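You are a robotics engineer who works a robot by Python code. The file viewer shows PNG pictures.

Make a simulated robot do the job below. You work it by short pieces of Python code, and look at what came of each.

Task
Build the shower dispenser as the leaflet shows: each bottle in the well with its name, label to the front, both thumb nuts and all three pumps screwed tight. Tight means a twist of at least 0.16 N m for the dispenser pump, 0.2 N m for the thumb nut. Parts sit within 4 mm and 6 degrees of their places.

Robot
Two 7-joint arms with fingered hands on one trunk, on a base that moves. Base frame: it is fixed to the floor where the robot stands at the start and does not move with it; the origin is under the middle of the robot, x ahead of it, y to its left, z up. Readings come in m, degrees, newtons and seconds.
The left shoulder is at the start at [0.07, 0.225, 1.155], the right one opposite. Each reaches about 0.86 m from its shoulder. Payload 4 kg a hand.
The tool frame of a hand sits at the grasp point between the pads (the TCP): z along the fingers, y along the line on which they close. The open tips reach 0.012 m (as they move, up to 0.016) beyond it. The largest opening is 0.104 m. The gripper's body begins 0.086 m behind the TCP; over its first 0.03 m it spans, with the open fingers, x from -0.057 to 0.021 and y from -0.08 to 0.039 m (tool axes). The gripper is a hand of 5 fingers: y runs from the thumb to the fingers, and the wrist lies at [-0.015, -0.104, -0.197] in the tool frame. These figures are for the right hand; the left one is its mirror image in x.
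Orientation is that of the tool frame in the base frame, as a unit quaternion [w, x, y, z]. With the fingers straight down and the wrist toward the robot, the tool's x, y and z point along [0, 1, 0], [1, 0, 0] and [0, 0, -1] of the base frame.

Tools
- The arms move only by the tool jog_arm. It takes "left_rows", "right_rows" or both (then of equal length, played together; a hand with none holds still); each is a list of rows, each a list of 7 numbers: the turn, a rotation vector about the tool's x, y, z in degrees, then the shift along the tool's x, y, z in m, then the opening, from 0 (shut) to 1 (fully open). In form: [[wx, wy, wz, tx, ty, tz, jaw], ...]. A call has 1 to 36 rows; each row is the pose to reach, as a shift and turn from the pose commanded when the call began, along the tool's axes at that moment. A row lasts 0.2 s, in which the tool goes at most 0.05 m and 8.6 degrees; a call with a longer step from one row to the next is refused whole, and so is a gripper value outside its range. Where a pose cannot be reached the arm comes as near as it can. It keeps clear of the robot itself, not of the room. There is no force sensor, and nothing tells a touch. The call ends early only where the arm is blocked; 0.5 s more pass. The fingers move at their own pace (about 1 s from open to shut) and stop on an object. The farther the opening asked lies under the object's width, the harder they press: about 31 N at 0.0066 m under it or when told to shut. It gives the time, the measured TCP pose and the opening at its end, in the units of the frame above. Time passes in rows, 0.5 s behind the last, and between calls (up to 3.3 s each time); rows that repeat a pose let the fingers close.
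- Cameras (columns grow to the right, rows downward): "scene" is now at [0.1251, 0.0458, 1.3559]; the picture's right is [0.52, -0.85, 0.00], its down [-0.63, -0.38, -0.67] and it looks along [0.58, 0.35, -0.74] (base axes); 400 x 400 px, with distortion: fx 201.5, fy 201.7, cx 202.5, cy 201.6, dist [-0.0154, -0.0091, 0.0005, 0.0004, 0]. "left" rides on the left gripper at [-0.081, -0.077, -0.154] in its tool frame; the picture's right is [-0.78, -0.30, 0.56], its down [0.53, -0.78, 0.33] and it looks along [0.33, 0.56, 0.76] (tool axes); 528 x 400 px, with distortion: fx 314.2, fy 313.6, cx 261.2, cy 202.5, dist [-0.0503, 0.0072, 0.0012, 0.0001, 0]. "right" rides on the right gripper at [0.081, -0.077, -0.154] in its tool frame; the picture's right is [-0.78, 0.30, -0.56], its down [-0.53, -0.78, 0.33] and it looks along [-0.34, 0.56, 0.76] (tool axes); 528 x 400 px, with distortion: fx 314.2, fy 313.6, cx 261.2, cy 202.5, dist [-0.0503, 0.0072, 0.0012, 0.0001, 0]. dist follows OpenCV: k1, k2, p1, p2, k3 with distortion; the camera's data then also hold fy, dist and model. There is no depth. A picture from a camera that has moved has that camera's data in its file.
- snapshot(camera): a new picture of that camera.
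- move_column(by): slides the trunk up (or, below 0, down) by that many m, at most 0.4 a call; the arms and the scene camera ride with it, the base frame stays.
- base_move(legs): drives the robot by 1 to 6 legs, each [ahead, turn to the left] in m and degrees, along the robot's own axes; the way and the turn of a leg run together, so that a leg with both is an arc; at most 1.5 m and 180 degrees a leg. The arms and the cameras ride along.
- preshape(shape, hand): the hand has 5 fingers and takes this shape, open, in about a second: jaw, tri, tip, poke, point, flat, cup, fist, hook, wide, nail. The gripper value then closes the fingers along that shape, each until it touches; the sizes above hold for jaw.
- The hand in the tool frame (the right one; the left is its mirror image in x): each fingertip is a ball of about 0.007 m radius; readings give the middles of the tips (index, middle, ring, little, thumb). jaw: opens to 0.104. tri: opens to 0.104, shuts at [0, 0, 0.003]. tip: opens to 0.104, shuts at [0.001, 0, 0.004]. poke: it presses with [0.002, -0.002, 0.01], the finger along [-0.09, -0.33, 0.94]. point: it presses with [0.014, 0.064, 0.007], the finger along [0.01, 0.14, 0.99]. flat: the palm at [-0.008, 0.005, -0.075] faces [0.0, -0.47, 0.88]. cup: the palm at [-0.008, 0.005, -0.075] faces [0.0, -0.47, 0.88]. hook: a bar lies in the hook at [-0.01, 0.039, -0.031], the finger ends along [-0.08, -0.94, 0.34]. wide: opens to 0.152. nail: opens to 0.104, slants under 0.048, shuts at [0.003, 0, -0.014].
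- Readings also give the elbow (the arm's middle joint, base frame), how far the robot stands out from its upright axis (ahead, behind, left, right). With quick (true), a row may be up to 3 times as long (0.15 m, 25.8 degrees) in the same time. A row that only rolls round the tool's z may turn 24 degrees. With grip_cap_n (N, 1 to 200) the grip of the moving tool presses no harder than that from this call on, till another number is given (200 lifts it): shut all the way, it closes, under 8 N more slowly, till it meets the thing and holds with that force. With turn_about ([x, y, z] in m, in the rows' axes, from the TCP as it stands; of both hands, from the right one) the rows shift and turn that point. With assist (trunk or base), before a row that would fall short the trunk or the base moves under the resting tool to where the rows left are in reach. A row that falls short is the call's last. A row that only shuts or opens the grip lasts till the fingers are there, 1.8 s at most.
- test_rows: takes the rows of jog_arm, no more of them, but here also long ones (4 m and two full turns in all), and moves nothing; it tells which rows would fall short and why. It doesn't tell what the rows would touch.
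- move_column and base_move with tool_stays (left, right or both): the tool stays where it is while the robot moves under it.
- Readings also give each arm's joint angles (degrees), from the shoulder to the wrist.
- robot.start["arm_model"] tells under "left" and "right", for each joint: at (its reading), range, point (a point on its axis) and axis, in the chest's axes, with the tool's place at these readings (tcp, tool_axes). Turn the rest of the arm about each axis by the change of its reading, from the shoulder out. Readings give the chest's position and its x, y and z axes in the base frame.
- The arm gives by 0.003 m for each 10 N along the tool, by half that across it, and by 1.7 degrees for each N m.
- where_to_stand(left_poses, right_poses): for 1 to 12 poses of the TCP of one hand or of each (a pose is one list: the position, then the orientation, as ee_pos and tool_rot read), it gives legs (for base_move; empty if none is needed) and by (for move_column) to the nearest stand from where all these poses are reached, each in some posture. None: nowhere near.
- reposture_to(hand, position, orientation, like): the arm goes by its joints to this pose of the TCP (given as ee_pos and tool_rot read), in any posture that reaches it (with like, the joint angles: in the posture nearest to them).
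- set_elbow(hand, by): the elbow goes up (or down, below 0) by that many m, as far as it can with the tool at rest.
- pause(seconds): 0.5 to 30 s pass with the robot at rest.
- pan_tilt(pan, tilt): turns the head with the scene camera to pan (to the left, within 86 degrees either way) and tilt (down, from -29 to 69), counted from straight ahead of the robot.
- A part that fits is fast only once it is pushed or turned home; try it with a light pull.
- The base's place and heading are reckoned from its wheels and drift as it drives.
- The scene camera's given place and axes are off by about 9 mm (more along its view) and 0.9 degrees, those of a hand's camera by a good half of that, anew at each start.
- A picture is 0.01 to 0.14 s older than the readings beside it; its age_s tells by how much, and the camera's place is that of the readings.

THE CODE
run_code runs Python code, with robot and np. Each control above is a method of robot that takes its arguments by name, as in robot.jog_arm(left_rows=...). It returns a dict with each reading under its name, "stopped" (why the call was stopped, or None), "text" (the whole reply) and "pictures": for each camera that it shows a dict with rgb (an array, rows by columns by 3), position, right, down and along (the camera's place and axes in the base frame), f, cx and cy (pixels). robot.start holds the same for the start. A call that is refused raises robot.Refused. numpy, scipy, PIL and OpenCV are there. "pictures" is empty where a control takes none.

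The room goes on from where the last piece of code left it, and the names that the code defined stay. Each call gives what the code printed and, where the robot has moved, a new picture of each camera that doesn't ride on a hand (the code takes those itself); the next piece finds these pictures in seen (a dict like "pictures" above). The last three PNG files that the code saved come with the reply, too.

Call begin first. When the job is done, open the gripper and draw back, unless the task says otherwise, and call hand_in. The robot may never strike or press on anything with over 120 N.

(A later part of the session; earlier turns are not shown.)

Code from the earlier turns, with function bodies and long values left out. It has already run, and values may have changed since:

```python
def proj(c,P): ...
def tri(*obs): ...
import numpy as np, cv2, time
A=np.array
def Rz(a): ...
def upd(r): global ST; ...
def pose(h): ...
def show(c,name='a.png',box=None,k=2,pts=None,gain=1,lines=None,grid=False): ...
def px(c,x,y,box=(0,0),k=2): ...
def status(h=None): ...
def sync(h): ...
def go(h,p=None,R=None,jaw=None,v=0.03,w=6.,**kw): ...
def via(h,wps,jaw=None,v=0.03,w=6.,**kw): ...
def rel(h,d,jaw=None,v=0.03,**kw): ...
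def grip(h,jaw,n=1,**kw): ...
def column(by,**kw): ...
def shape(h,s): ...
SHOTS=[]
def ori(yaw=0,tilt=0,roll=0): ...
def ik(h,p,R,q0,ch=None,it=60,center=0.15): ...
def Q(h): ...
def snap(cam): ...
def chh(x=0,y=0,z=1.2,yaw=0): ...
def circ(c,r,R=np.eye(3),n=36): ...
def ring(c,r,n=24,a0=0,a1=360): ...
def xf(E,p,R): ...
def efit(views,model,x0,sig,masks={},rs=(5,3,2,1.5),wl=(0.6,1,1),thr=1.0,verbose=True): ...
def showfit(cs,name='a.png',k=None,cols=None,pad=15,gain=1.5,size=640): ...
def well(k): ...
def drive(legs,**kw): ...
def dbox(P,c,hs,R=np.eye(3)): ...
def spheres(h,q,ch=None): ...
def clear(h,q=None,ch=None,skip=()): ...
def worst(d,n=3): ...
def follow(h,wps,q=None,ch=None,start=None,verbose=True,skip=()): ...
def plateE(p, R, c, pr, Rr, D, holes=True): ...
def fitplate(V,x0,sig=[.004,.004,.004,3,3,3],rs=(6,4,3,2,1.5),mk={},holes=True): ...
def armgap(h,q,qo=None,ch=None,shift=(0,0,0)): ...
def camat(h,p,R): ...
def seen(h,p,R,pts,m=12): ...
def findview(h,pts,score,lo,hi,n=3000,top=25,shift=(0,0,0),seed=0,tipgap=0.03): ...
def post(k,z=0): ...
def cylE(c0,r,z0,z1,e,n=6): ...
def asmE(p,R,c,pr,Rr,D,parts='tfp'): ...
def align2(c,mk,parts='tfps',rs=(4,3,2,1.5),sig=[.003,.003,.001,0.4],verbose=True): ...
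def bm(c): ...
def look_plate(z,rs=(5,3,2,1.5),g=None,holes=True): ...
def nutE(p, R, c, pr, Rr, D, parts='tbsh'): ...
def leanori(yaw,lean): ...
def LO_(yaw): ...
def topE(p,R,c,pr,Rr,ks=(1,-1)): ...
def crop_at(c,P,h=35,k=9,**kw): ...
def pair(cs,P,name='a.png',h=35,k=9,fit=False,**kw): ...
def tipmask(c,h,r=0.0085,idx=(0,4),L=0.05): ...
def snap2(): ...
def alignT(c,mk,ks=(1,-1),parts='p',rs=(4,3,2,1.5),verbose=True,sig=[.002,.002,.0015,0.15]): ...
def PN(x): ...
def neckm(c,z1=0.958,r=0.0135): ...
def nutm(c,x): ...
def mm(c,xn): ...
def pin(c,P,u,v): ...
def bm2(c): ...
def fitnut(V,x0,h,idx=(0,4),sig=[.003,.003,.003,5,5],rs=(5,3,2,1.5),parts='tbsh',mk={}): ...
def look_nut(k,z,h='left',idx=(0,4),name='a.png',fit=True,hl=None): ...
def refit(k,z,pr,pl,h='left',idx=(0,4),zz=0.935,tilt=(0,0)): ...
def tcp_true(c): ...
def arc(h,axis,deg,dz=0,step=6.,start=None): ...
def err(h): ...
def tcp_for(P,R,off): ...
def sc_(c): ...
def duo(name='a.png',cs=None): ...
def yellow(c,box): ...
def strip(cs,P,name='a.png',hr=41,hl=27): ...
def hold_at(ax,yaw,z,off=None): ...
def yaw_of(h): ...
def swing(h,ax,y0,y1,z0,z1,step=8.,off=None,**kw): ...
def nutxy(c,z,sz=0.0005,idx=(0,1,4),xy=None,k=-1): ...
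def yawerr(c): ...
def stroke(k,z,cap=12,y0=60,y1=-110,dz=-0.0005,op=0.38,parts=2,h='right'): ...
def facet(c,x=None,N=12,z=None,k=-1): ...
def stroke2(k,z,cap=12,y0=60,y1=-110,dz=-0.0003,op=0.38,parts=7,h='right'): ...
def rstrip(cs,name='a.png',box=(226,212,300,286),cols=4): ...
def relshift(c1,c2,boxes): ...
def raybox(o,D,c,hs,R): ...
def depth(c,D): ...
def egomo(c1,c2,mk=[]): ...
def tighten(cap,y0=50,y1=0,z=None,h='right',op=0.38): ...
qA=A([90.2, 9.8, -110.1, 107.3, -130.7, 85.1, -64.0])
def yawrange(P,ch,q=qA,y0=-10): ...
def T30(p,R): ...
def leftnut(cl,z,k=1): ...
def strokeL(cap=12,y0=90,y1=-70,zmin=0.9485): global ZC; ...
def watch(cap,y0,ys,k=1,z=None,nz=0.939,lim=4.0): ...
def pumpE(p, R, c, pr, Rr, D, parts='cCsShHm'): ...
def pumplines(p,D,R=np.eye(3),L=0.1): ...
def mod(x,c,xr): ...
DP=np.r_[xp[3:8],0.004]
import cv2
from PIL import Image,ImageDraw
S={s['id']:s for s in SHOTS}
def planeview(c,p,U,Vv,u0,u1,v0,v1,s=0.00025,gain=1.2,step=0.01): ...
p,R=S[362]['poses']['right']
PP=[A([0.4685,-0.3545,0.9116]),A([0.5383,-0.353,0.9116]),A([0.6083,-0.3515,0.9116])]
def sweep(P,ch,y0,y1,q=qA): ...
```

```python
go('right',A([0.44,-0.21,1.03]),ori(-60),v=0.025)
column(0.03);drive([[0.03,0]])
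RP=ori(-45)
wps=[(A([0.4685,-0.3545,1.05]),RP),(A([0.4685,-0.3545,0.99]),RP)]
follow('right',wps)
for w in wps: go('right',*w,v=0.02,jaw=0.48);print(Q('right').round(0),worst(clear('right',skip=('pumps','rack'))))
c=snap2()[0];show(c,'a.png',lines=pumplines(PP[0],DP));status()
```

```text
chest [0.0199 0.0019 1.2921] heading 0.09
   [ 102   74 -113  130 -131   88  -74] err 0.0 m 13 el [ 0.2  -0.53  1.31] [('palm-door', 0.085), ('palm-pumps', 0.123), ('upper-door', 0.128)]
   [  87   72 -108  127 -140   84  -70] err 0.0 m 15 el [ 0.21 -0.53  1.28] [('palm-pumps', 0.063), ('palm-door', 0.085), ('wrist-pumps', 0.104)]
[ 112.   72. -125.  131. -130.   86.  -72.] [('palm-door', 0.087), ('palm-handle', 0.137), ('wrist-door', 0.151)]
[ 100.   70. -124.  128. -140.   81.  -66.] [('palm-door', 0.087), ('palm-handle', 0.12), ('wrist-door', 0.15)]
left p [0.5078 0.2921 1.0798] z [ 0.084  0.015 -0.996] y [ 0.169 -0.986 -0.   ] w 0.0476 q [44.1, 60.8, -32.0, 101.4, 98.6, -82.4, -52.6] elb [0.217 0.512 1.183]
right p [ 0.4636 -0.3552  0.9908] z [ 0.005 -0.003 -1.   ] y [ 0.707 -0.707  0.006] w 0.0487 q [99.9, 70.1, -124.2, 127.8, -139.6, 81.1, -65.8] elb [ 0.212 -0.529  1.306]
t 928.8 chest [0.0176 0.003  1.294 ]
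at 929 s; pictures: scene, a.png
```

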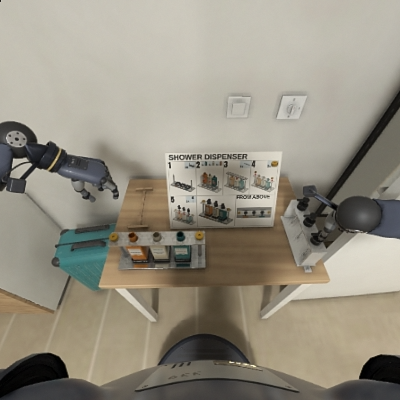

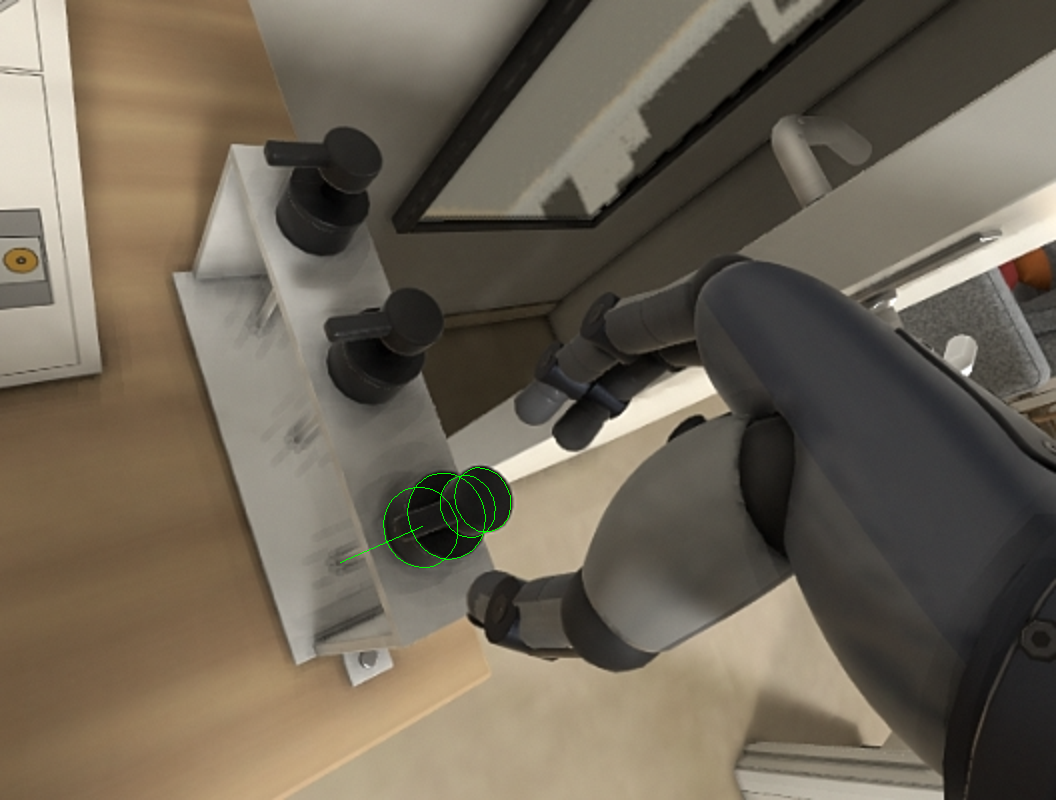

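```python
sync('right')
def nozmask(c,p,psi,R=np.eye(3)):
    d=A([np.cos(np.radians(psi)),np.sin(np.radians(psi)),0]);n=A([-d[1],d[0],0])
    P=[p+R@(d*a+n*b+A([0,0,z])) for a in (0.009,0.037) for b in (-0.0055,0.0055) for z in (0.038,0.049)]
    return [cv2.convexHull(proj(c,A(P)).astype(np.float32))[:,0,:].astype(float)]
def fitpump(V,x0,psi,sig=[.003,.003,.0005,.2,.2],rs=(5,3,2,1.5),parts='cCsShH',verbose=False,tube=False,mk={}):
    def mod(x,c,xr):
        E=pumpE(*PN(x),c,*PN(xr),DP,parts)
        if tube:
            p,R=PN(x);pr,Rr=PN(xr);e=Rr.T@(c['position']-pr)
            E=np.vstack([E,xf(cylE([0,0,0],0.002,tube[0],tube[1],e,8),p,R)])
        return E
    M={c['id']:tipmask(c,'right',idx=(0,1,4))+nozmask(c,A(x0[:3]),psi,PN(x0)[1])+mk.get(c['id'],[]) for c in V}
    return efit(V,mod,A(x0,float),sig,M,rs=rs,wl=(1,1,1),verbose=verbose)
x=fitpump([c],np.r_[PP[0],0,0],91,verbose=True);showfit([c],'b.png',gain=2.5)
d=x[:3]-tcp_true(c);print(x,d)
rel('right',[d[0],d[1],-0.03],v=0.008)
c=snap2()[0];x=fitpump([c],x,91,verbose=True);d=x[:3]-tcp_true(c);print(x,d)
show(c,'a.png',box=(170,150,350,350),k=5,gain=1.8,lines=pumplines(x[:3],DP))
```

```text
fit [ 0.4687 -0.3548  0.9122  0.0771  0.0727] 
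 sd [0.0001 0.0003 0.0004 0.1855 0.1585] med 0.26520651537364914 n [48]
[ 0.4687 -0.3548  0.9122  0.0771  0.0727] [ 0.0055 -0.0017 -0.0773]
fit [ 0.4679 -0.3542  0.9123  0.0492  0.1082] 
 sd [0.0001 0.0003 0.0004 0.1804 0.1574] med 0.15637628429360634 n [46]
[ 0.4679 -0.3542  0.9123  0.0492  0.1082] [-0.0009 -0.0003 -0.0478]
at 930 s; pictures: scene, b.png, a.png
```

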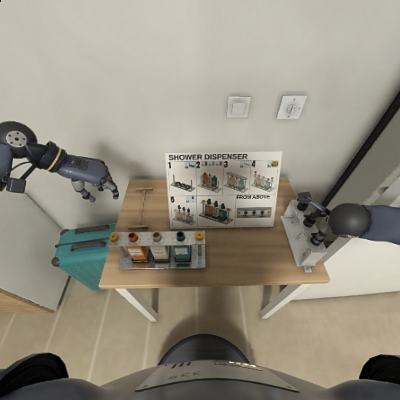

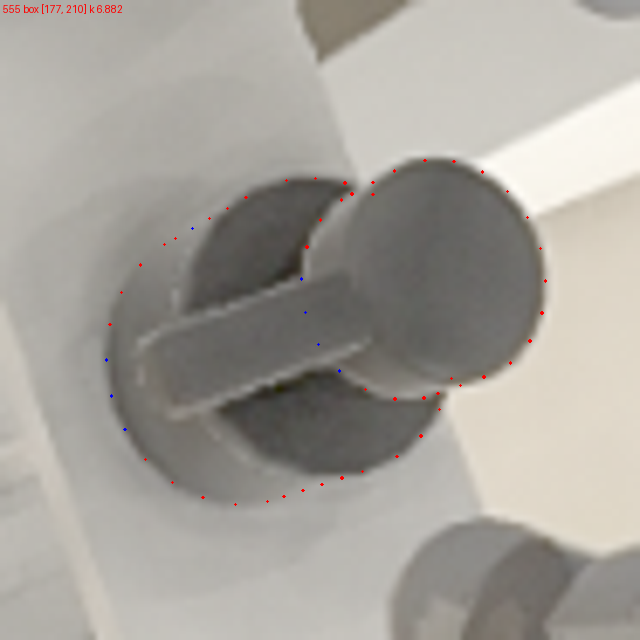

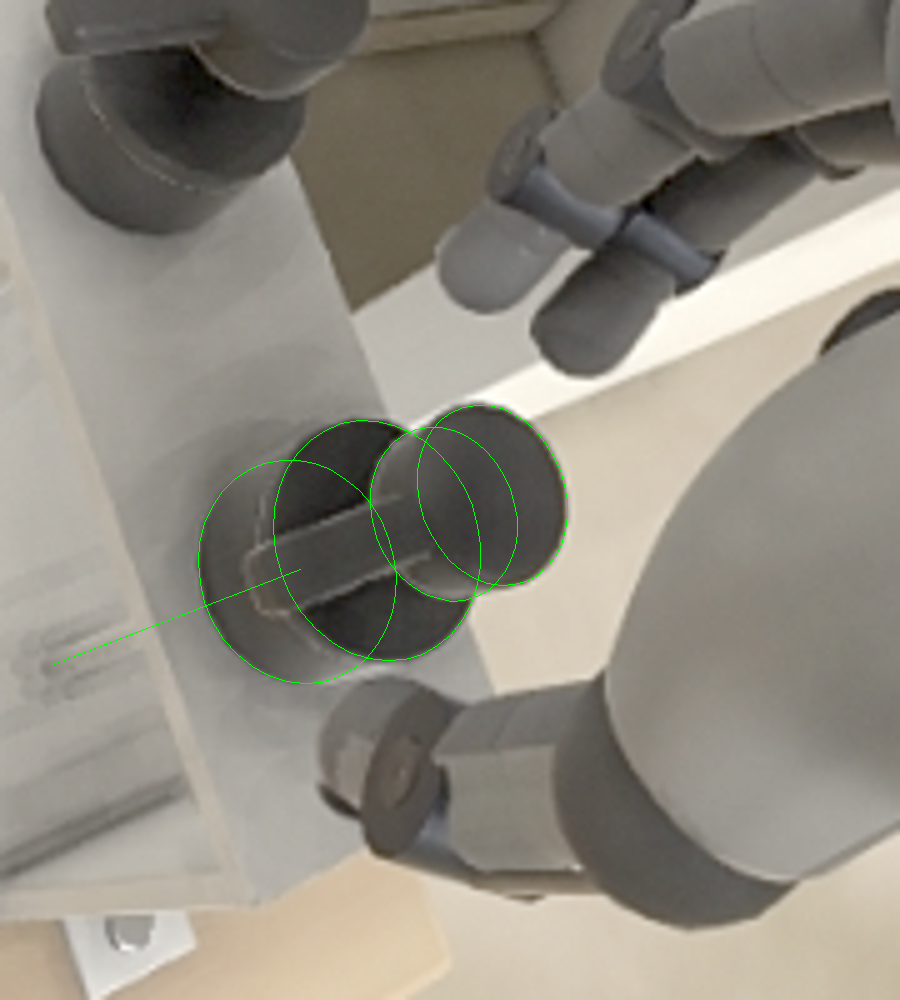

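```python
rel('right',[d[0],d[1],d[2]+0.018],v=0.006)
c=snap2()[0];x=fitpump([c],x,91);t=pose('right')[1].T@(x[:3]-tcp_true(c));print(x,t)
show(c,'a.png',box=(170,150,350,350),k=5,gain=1.8,lines=pumplines(x[:3],DP))
if np.linalg.norm(t[:2])>0.0012:
    dd=x[:3]-tcp_true(c);rel('right',[dd[0],dd[1],0],v=0.004)
    c=snap2()[0];x=fitpump([c],x,91);t=pose('right')[1].T@(x[:3]-tcp_true(c));print(x,t)
w=grip('right',0.0,grip_cap_n=12);print(w,A(ST['right_fingertips'])[[0,1,4]],err('right'))
c=snap2()[0];x=fitpump([c],x,91,sig=[.003,.003,.0005,3,3]);t=pose('right')[1].T@(x[:3]-tcp_true(c));print(x,t)
show(c,'b.png',box=(170,150,350,350),k=5,gain=1.8,lines=pumplines(x[:3],DP,PN(x)[1]))
```

```text
[ 0.4677 -0.3562  0.9128  0.0657  0.1005] [-0.0012  0.0009  0.0202]
[ 0.4683 -0.3564  0.9123  0.0048  0.2356] [ 0.0012 -0.0008  0.0182]
0.0261 [[ 0.0092  0.0166  0.0038]
 [-0.0082  0.0184  0.0042]
 [ 0.     -0.024   0.0028]] (array([ 0.3197, -0.0914,  0.4957]), array([-0.0004, -0.    ,  0.0958]))
[ 0.4673 -0.3551  0.9125 -1.6183  0.15  ] [ 0.0012 -0.0026  0.0183]
at 934 s; pictures: scene, a.png, b.png
```

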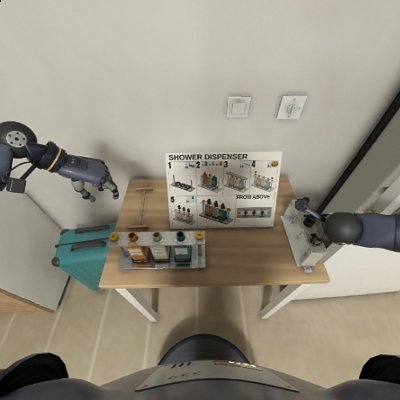

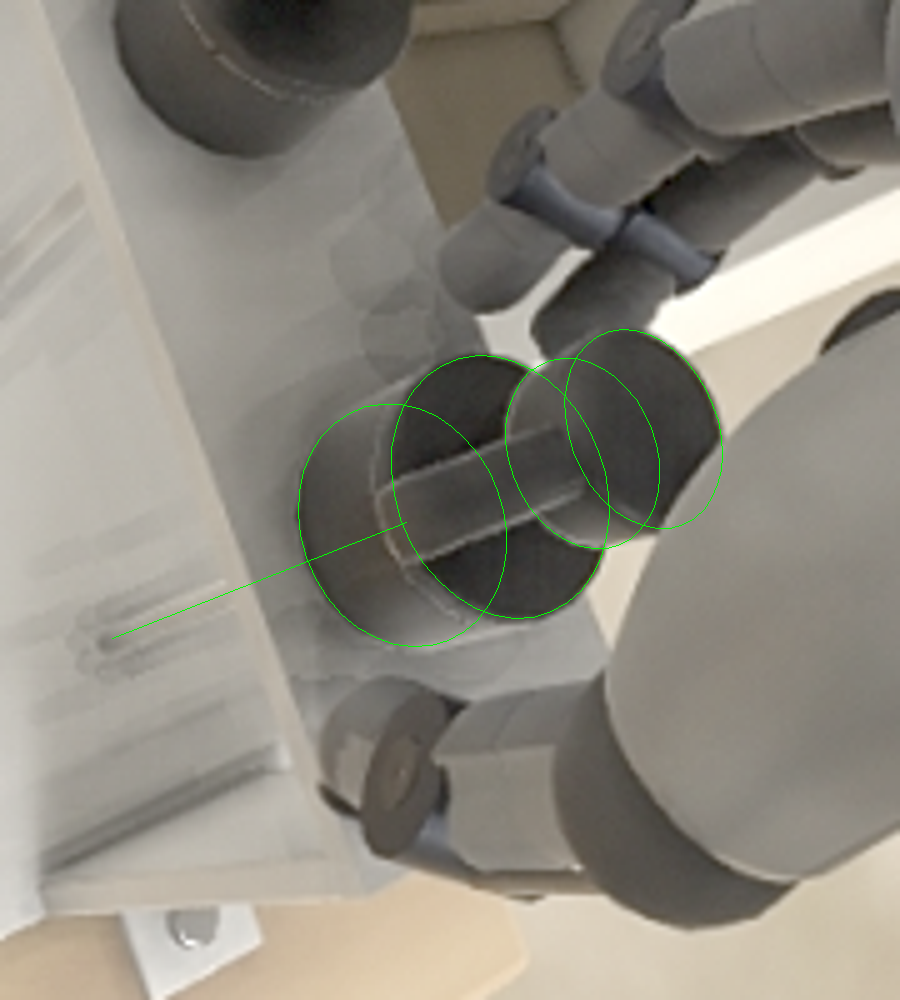

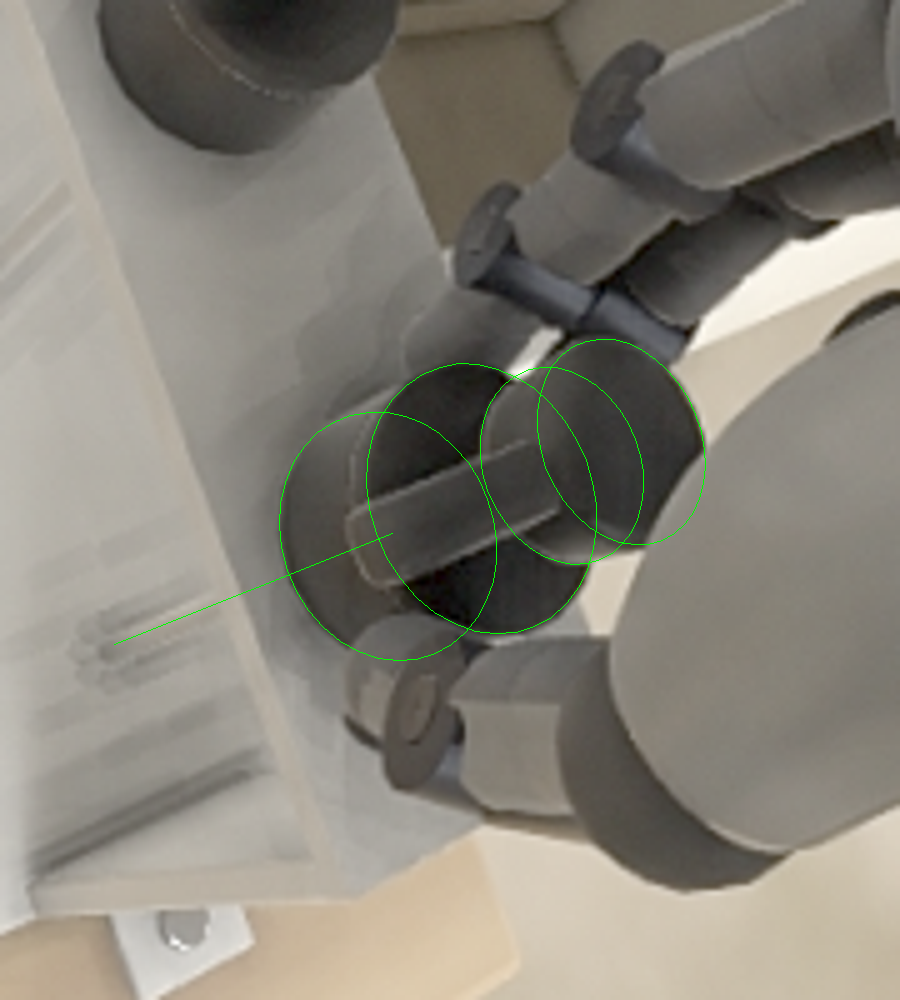

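```python
def inhand(c,t0,psi_tool=-46,tube=False,verbose=False,tilt=(0,0)):
    p,R=c['poses']['right'];yaw=np.degrees(np.arctan2(R[1,1],R[0,1]))
    x=fitpump([c],np.r_[tcp_true(c)+R@t0,tilt],yaw+90-psi_tool,sig=[.002,.002,.001,3,3],tube=tube,verbose=verbose,rs=(4,3,2,1.5))
    return x,R.T@(x[:3]-tcp_true(c))
TP=t
rel('right',[0,0,0.03],v=0.008)
c=snap2()[0];x,t=inhand(c,TP);print(x,t,err('right')[0])
show(c,'a.png',box=(150,150,350,350),k=4,gain=1.8,lines=pumplines(x[:3],DP,PN(x)[1]))
rel('right',[0,0,0.095],v=0.01)
c=snap2()[0];x,t=inhand(c,TP);print(x,t,err('right')[0],Q('right'))
show(c,'b.png',box=(150,150,350,350),k=5,gain=1.5,lines=pumplines(x[:3],DP,PN(x)[1])[:4],pts=[x[:3]+PN(x)[1]@A([0,0,-0.1])])
show(snap('scene'),'c.png',box=(250,150,400,300),k=6)
```

```text
[ 0.4681 -0.3568  0.9435 -2.0776 -0.2807] [ 0.0011 -0.0018  0.0178] [-0.1994  0.1334  1.8957]
[ 0.4689 -0.3557  1.0394 -2.4036 -0.3167] [ 0.0011 -0.0017  0.0176] [0.2288 0.4103 0.5957] [ 105.5   73.6 -116.1  129.8 -130.4   87.3  -74.7]
at 937 s; pictures: scene, a.png, b.png, c.png
```

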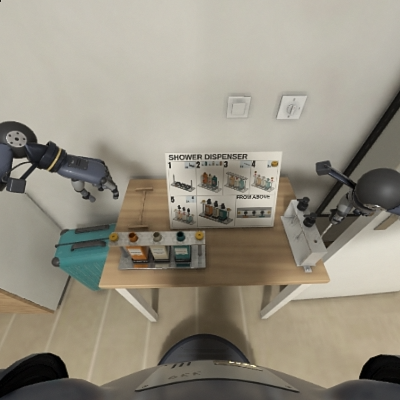

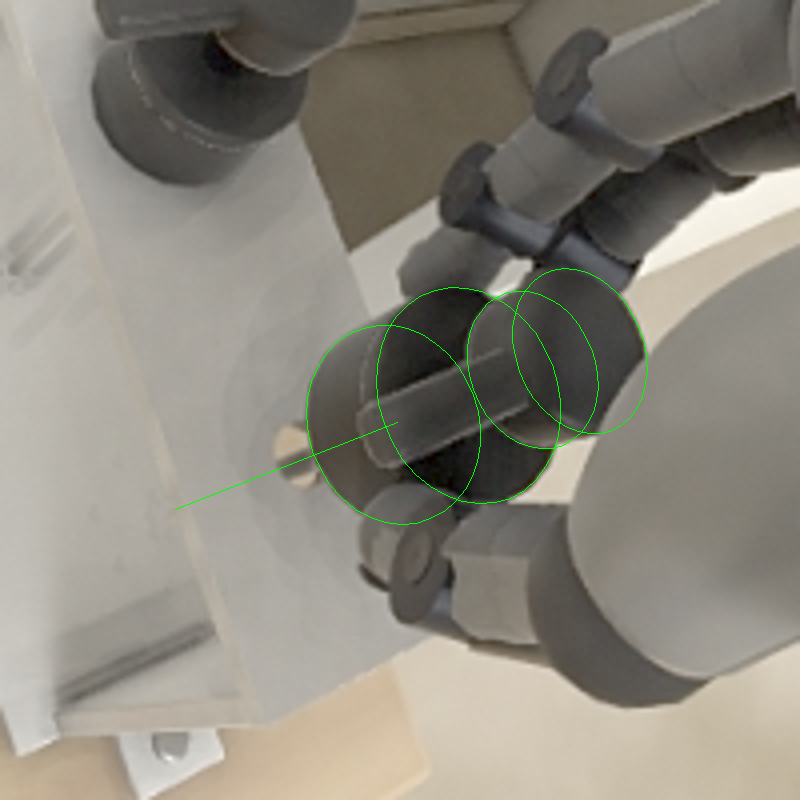

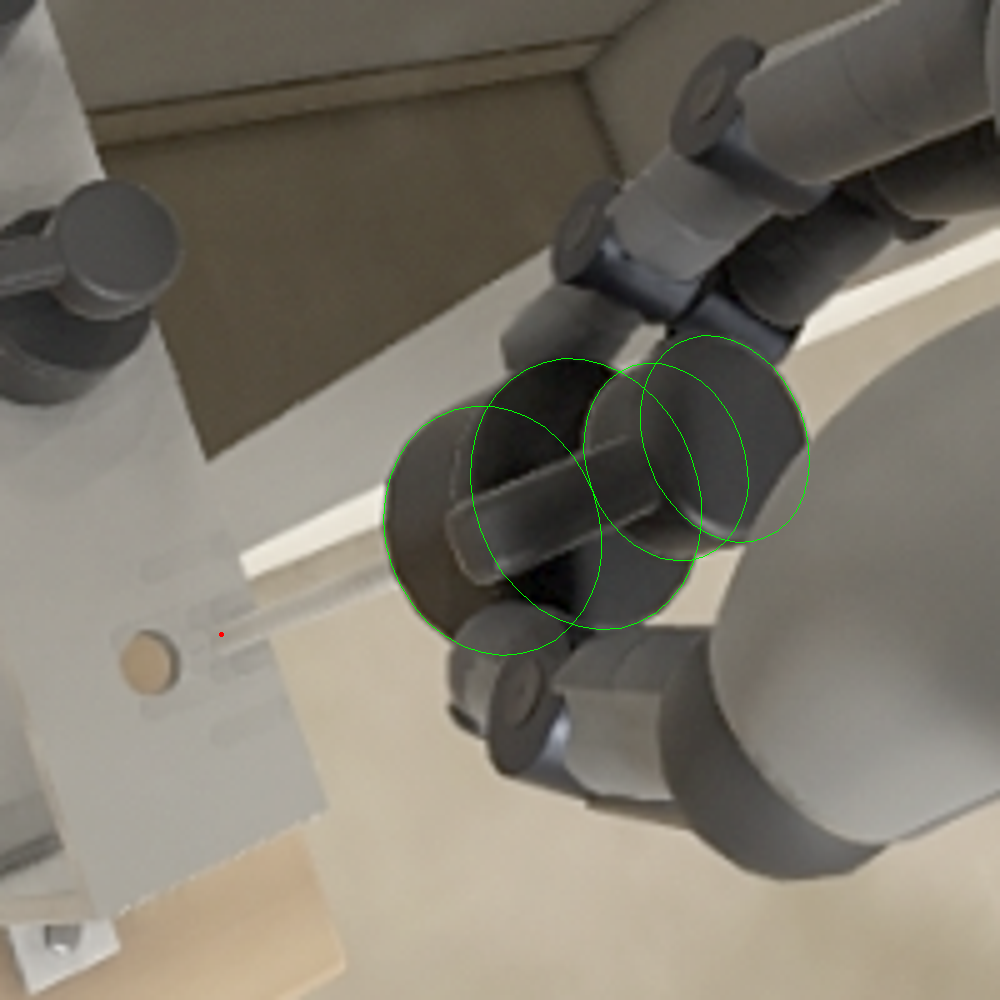

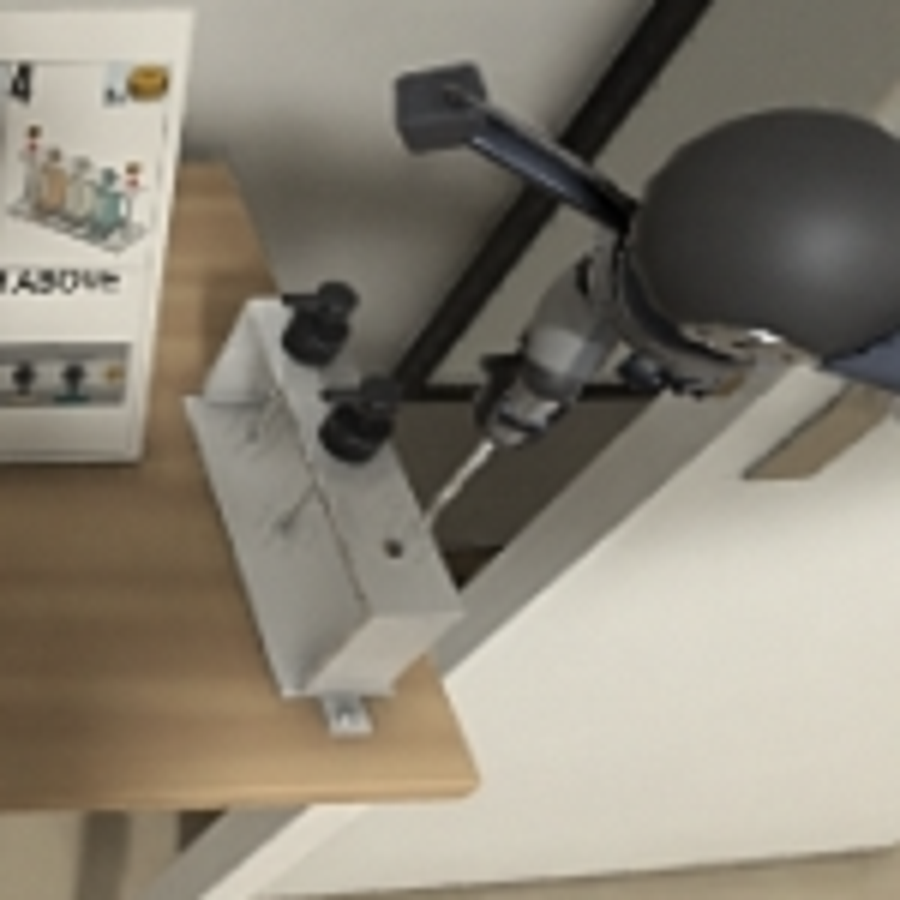

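```python
TP=t;RT=pose('right')[1].T@PN(x)[1]@A([0,0,1.]);print(RT)
wps=[(A([0.4685,-0.345,1.11]),ori(-45)),(A([0.48,-0.17,1.11]),ori(-10)),(A([0.48,-0.02,1.11]),ori(30))]
follow('right',wps)
via('right',wps,v=0.02)
drive([[0,20]]);status()
def Tv(k,hd):
    N=np.r_[well(k)[:2],0]
    f=lambda p,R:(N+Rz(hd)@(A(p)-post(-1,0)),Rz(hd)@R)
    return [f((0.45,0.30,1.07),ori(-80,0,5)),f((0.40,0.20,1.03),ori(-80,20,15)),f((0.355,0.145,0.965),ori(-66,38,16))]
LW=Tv(0,20);follow('left',LW)
print(visible('left',*LW[-1],[np.r_[well(0)[:2],z] for z in (0.94,0.96,1.0,1.05,1.09)]))
```

```text
[ 0.0263 -0.0291 -0.9992]
   [ 105   73 -104  131 -123   95  -79] err 0.0 m 13 el [ 0.2  -0.53  1.32] [('palm-door', 0.087), ('wrist-door', 0.151), ('palm-handle', 0.155)]
   [ 102   52 -100  133 -122   86  -86] err 0.0 m 10 el [ 0.3  -0.47  1.34] [('palm-door', 0.126), ('upper-door', 0.14), ('fore-door', 0.152)]
   [ 100   35  -98  124 -119   66 -113] err 0.0 m 12 el [ 0.37 -0.39  1.34] [('upper-door', 0.116), ('fore-door', 0.128), ('palm-disp', 0.191)]
chest [0.0174 0.0019 1.2934] heading 20.36
left p [0.3785 0.4426 1.079 ] z [ 0.072  0.043 -0.996] y [ 0.499 -0.866 -0.001] w 0.0476 q [44.3, 60.7, -31.9, 101.4, 98.6, -82.6, -52.4] elb [0.031 0.547 1.181]
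right p [0.4627 0.141  1.1112] z [-0.004  0.002 -1.   ] y [ 0.639  0.769 -0.001] w 0.024 q [106.2, 33.8, -104.2, 122.9, -116.2, 61.1, -110.6] elb [ 0.478 -0.245  1.366]
t 943.6 chest [0.0174 0.0019 1.2934]
   [ 39  65 -32 111  99 -77 -48] err 0.0 m 33 el [0.   0.55 1.19] [('palm-disp', 0.17), ('wrist-disp', 0.242), ('cam-disp', 0.308)]
   [ 12  70 -27 129  96 -38 -52] err 0.0 m 15 el [-0.06  0.54  1.18] [('palm-disp', 0.139), ('wrist-disp', 0.184), ('palm-table', 0.257)]
   [-13  62 -33 131  72  -2 -47] err 0.0 m 12 el [-0.11  0.5   1.13] [('palm-disp', 0.113), ('wrist-disp', 0.168), ('palm-table', 0.19)]
False
at 944 s; pictures: scene
```

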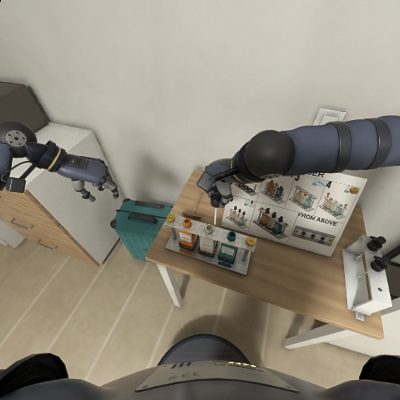

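```python
shape('left','fist')
def Tv(k,hd):
    N=np.r_[well(k)[:2],0]
    f=lambda p,R:(N+Rz(hd)@(A(p)-post(-1,0)),Rz(hd)@R)
    return [f((0.45,0.30,1.07),ori(-80,0,5)),f((0.405,0.20,1.02),ori(-80,20,15)),f((0.365,0.14,0.945),ori(-66,36,16))]
LW=Tv(0,20);follow('left',LW)
via('left',LW,v=0.025)
from scipy.spatial.transform import Rotation as Rot
def level(R,axis_tool):
    a=R@axis_tool;w=np.cross(a,[0,0,1.]);return Rot.from_rotvec(w/np.linalg.norm(w)*np.arcsin(np.linalg.norm(w))).as_matrix()@R
def pump_at(P,yaw,t=None,ax=None):
    R=level(ori(yaw),RT if ax is None else ax);return A(P)-R@(TP if t is None else t),R
NK=np.r_[well(0)[:2]+[0.002,0],0.9555]
go('right',*pump_at(NK+[0,0,0.115],70),v=0.015)
status();print(armgap('right',Q('right')))
cs=snap2();show(cs[0],'a.png',pts=[NK,NK+[0,0,0.015]]);show(cs[1],'b.png',pts=[NK,NK+[0,0,0.015]])
```

```text
[ 40  65 -32 111  99 -77 -48] err 0.0 m 33 el [0.   0.55 1.19] [('palm-disp', 0.17), ('wrist-disp', 0.242), ('cam-disp', 0.308)]
   [ 12  68 -28 127  95 -39 -53] err 0.0 m 17 el [-0.06  0.54  1.17] [('palm-disp', 0.128), ('wrist-disp', 0.174), ('palm-table', 0.246)]
   [-11  57 -33 128  65  -7 -43] err 0.0 m 14 el [-0.11  0.49  1.11] [('palm-disp', 0.091), ('wrist-disp', 0.152), ('palm-table', 0.169)]
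left p [0.3266 0.2358 0.9447] z [ 0.592 -0.215 -0.777] y [ 0.561 -0.581  0.589] w 0.0959 q [-13.2, 56.8, -30.6, 127.9, 72.7, -8.2, -50.9] elb [-0.115  0.481  1.107]
right p [0.4645 0.1642 1.0885] z [-0.035 -0.016 -0.999] y [ 0.342  0.939 -0.027] w 0.024 q [102.3, 33.0, -105.1, 114.4, -105.2, 48.0, -139.6] elb [ 0.479 -0.241  1.347]
t 949.5 chest [0.0171 0.003  1.2923]
(0.1531833078879808, 'palm/palm')
at 950 s; pictures: scene, a.png, b.png
```

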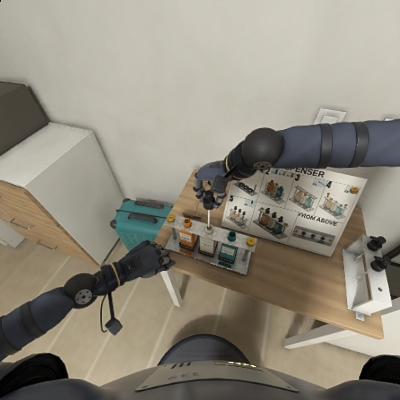

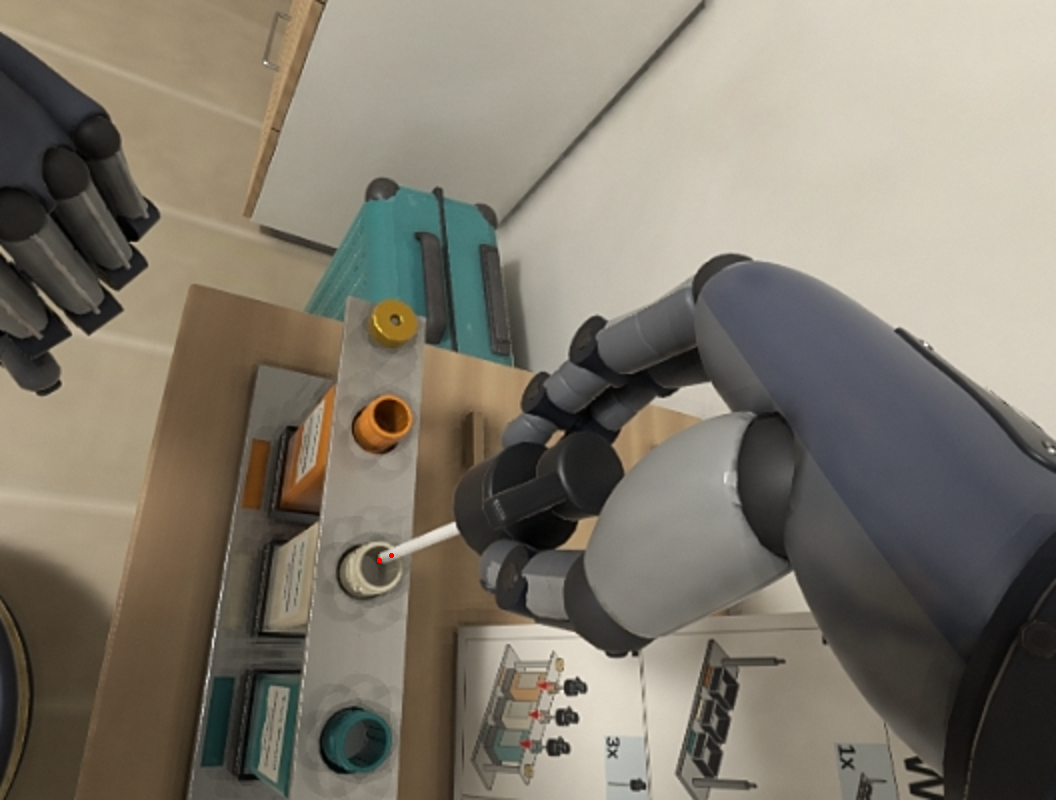

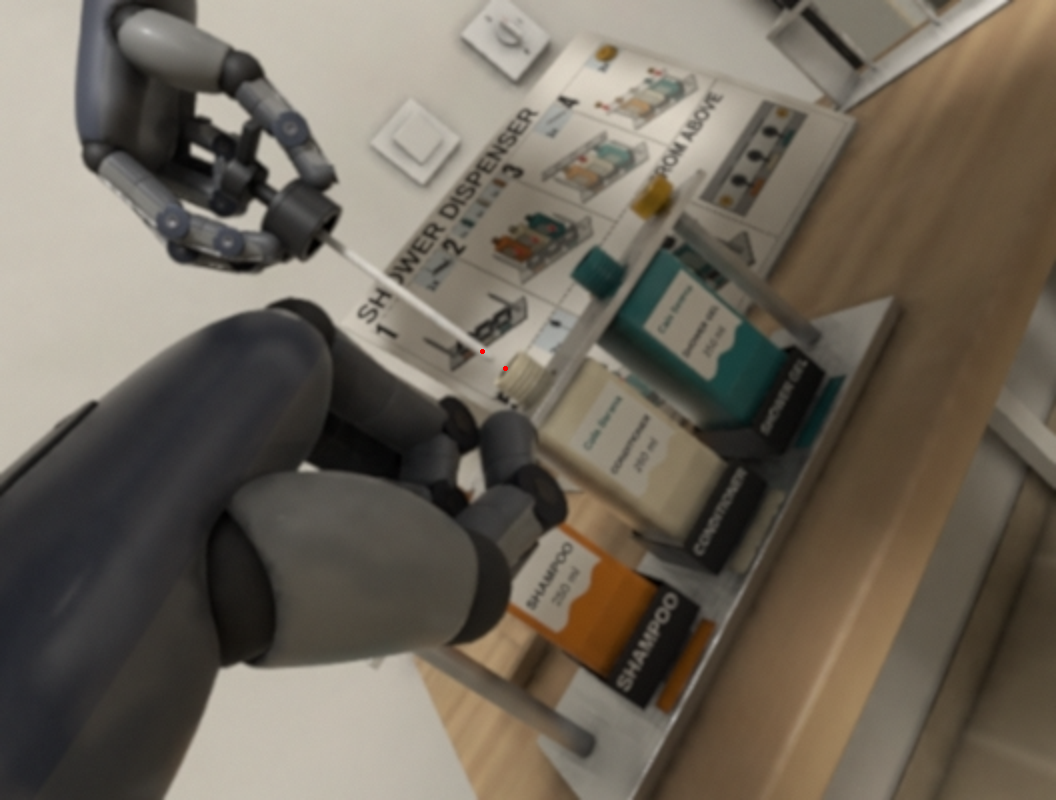

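```python
rel('left',[0.0,0.018,-0.004],v=0.01)
cs=snap2()
def neckE(p,c,pr,parts):
    e=c['position']-pr;a0=np.degrees(np.arctan2(e[1],e[0]));E=[]
    if 'o' in parts:E.append(ring([0,0,0],0.0119,14,a0+100,a0+272))
    if 'i' in parts:E.append(ring([0,0,0],0.0097,20))
    if 's' in parts:E.append(cylE([0,0,0],0.0122,-0.017,0,e,6))
    return xf(np.vstack(E),p,np.eye(3))
pair(cs,NK,'a.png',h=40,k=8,gain=1.2,lines=[circ(NK,0.012),circ(NK,0.0097)])
x,t=inhand(cs[0],TP);print(x,t)
xp=fitpump(cs,x,70+90+46,sig=[.003,.003,.003,3,3],tube=(-0.095,-0.015),verbose=True)
showfit(cs,'b.png')
```

```text
[ 0.4592  0.1618  1.0708 -0.719  -0.7931] [ 0.0011 -0.002   0.0172]
fit [ 0.4603  0.1628  1.0684 -0.7922  0.5897] 
 sd [0.0001 0.0001 0.0001 0.0955 0.1895] med 0.4078553272561245 n [47, 50]
at 950 s; pictures: scene, a.png, b.png
```

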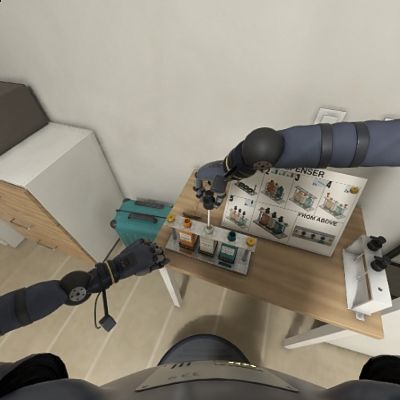

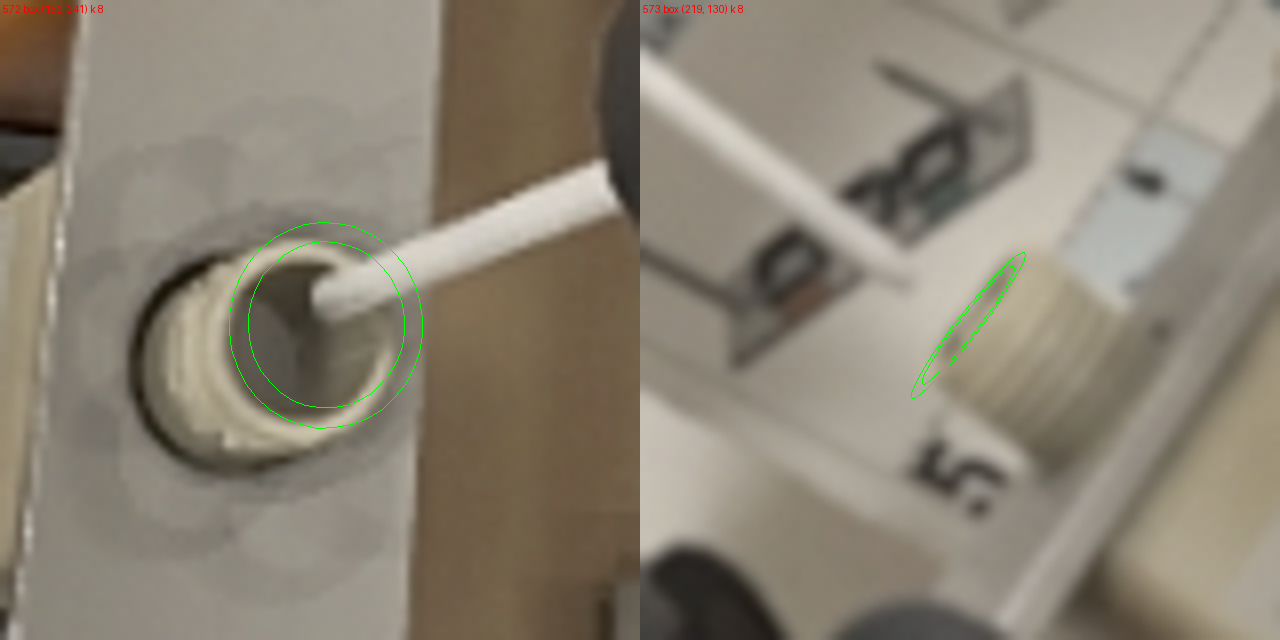

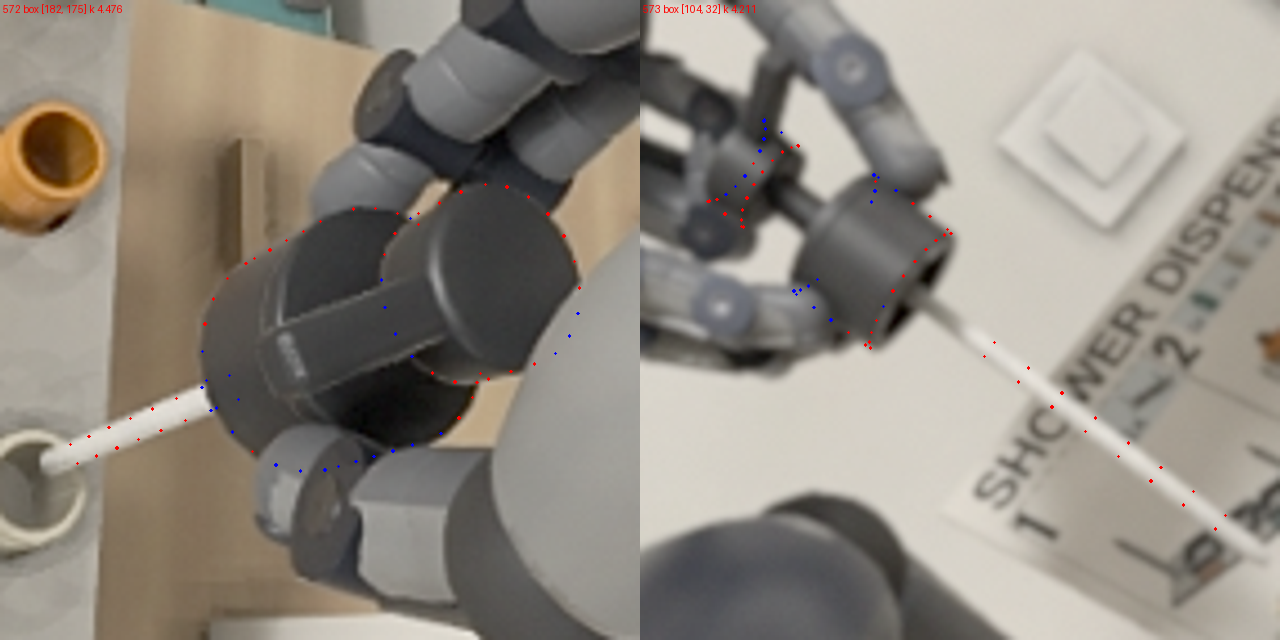

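```python
Pn,e=tri(px(cs[0],309,337,(150,241),8),px(cs[1],345,320,(219,130),8));print(Pn,e)
Pt,e=tri(px(cs[0],325,300,(150,241),8),px(cs[1],265,277,(219,130),8));print(Pt,e, xp[:3]+PN(xp)[1]@A([0,0,-0.102]))
def fitneck(c,P,parts='oi',sig=[.003,.003,.0003],mk=[],rs=(4,3,2,1.5),wl=(1,1,1)):
    return efit([c],lambda x,c,xr:neckE(x,c,xr,parts),A(P,float),sig,{c['id']:mk},rs=rs,wl=wl,verbose=False)
print(fitneck(cs[0],np.r_[Pn[:2],0.9555]));showfit([cs[0]],'a.png')
```

```text
[0.4599 0.1594 0.9544] [0.0005, 0.0005]
[0.4574 0.162  0.9662] [0.0007, 0.0007] [0.4593 0.1613 0.9665]
[0.4604 0.1586 0.9554]
at 950 s; pictures: a.png
```

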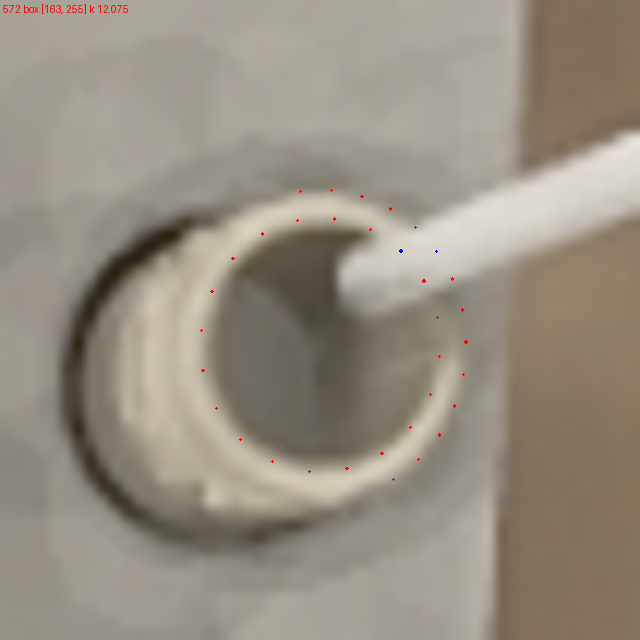

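```python
NK=A([0.460,0.159,0.9548]);TP=t
rel('right',[0.0008,-0.003,0],v=0.005)
rel('right',[0,0,-0.03],v=0.006)
cs=snap2();pair(cs,NK+[0,0,0.01],'a.png',h=60,k=5,gain=1.2)
x,t=inhand(cs[0],TP);print(x,t,err('right')[0])
if abs(t[2]-TP[2])<0.002:
    rel('right',[0,0,-0.072],v=0.008)
    cs=snap2();x,t=inhand(cs[0],TP);print(x,t,err('right')[0],Q('right'))
    pair(cs,NK+[0,0,0.015],'b.png',h=53,k=6,gain=1.4)
```

```text
[ 0.4614  0.1579  1.0419 -0.9077 -1.3152] [ 0.0012 -0.0025  0.0168] [-1.4796 -0.5962 -0.5475]
[ 0.462   0.1598  0.9679 -0.3736 -0.7828] [ 0.0012 -0.0019  0.0172] [-2.014   0.4828  0.1525] [  90.9   31.5 -111.   111.4 -122.5   41.6 -133.2]
at 955 s; pictures: scene, a.png, b.png
```

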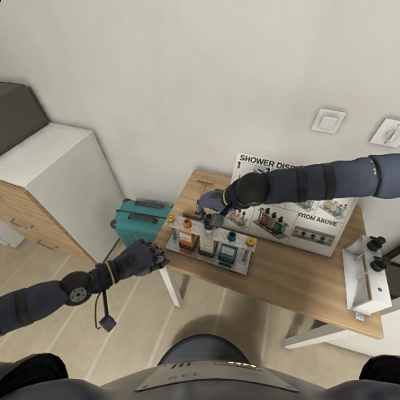

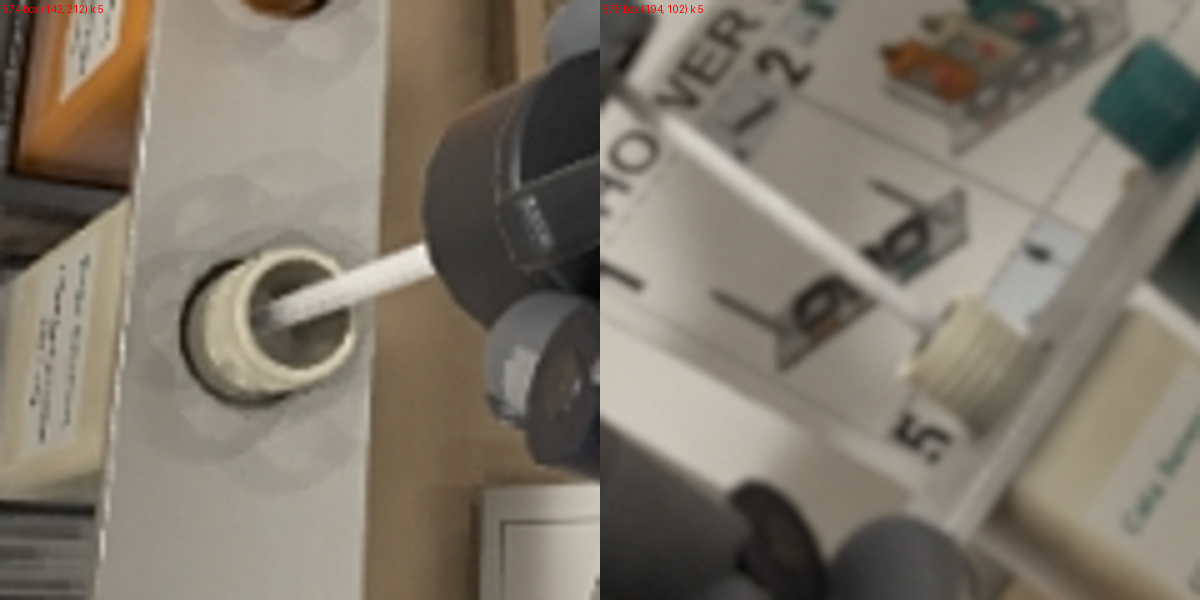

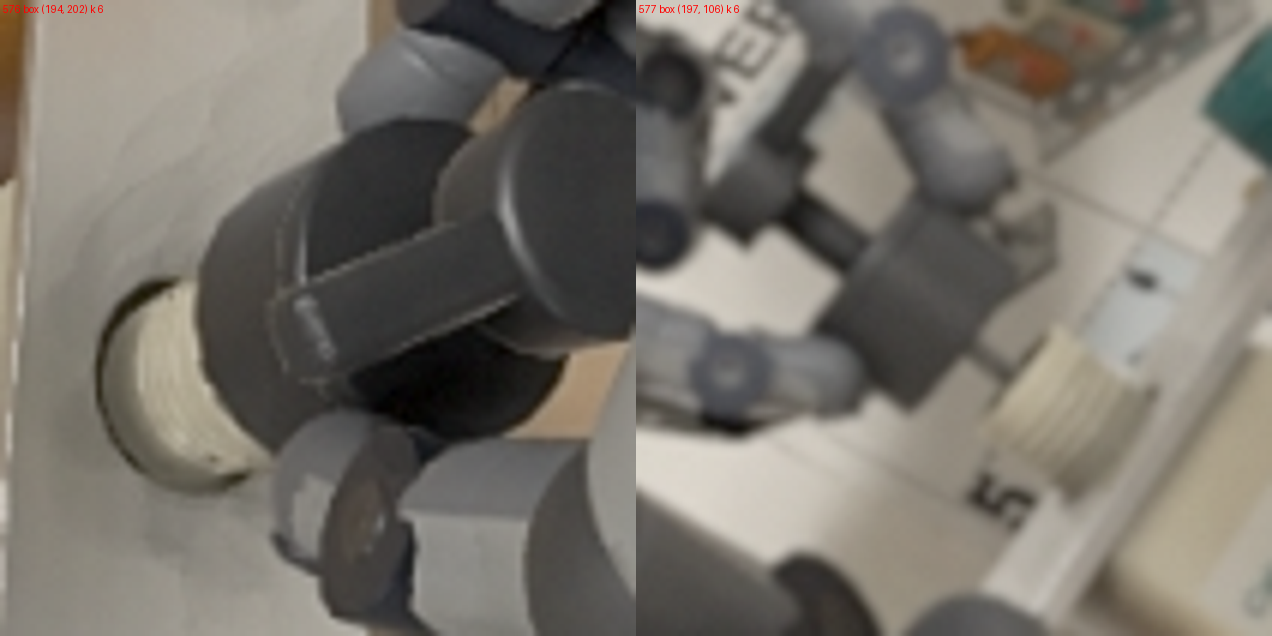

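```python
S={s['id']:s for s in SHOTS}
def holeE(p,r,c,pr,span=100):
    e=c['position']-pr;a0=np.degrees(np.arctan2(e[1],e[0]));return ring(p,r,16,a0-span,a0+span*1.125)
def fithole(c,P,r=0.014,sr=1e-6,mk=[],span=95):
    return efit([c],lambda x,c,xr:holeE(x[:3],x[3],c,xr[:3],span),np.r_[P[:2],0.935,r],[.003,.003,1e-5,sr],{c['id']:mk},rs=(3,2,1.5),wl=(1,1,1),verbose=False)
for i in (572,574):
    c=S[i];n=fitneck(c,NK,sig=[.003,.003,1e-5]);h=fithole(c,n,sr=0.002);print(i,n,h,(h[:2]-n[:2])*1000)
showfit([S[572],S[574]],'a.png')
c=cs[0];h=fithole(c,h,r=h[3],span=80);print(h)
nl=fitneck(cs[1],NK,parts='os',sig=[.0003,.003,.002],rs=(3,2,1.5));print(nl)
showfit(cs,'b.png')
```

```text
572 [0.4606 0.1587 0.9548] [0.4572 0.1571 0.935  0.0115] [-3.4622 -1.5536]
574 [0.461  0.1582 0.9548] [0.4622 0.1587 0.935  0.014 ] [1.2096 0.5164]
[0.4622 0.159  0.935  0.014 ]
[0.46   0.1609 0.9544]
at 955 s; pictures: a.png, b.png
```

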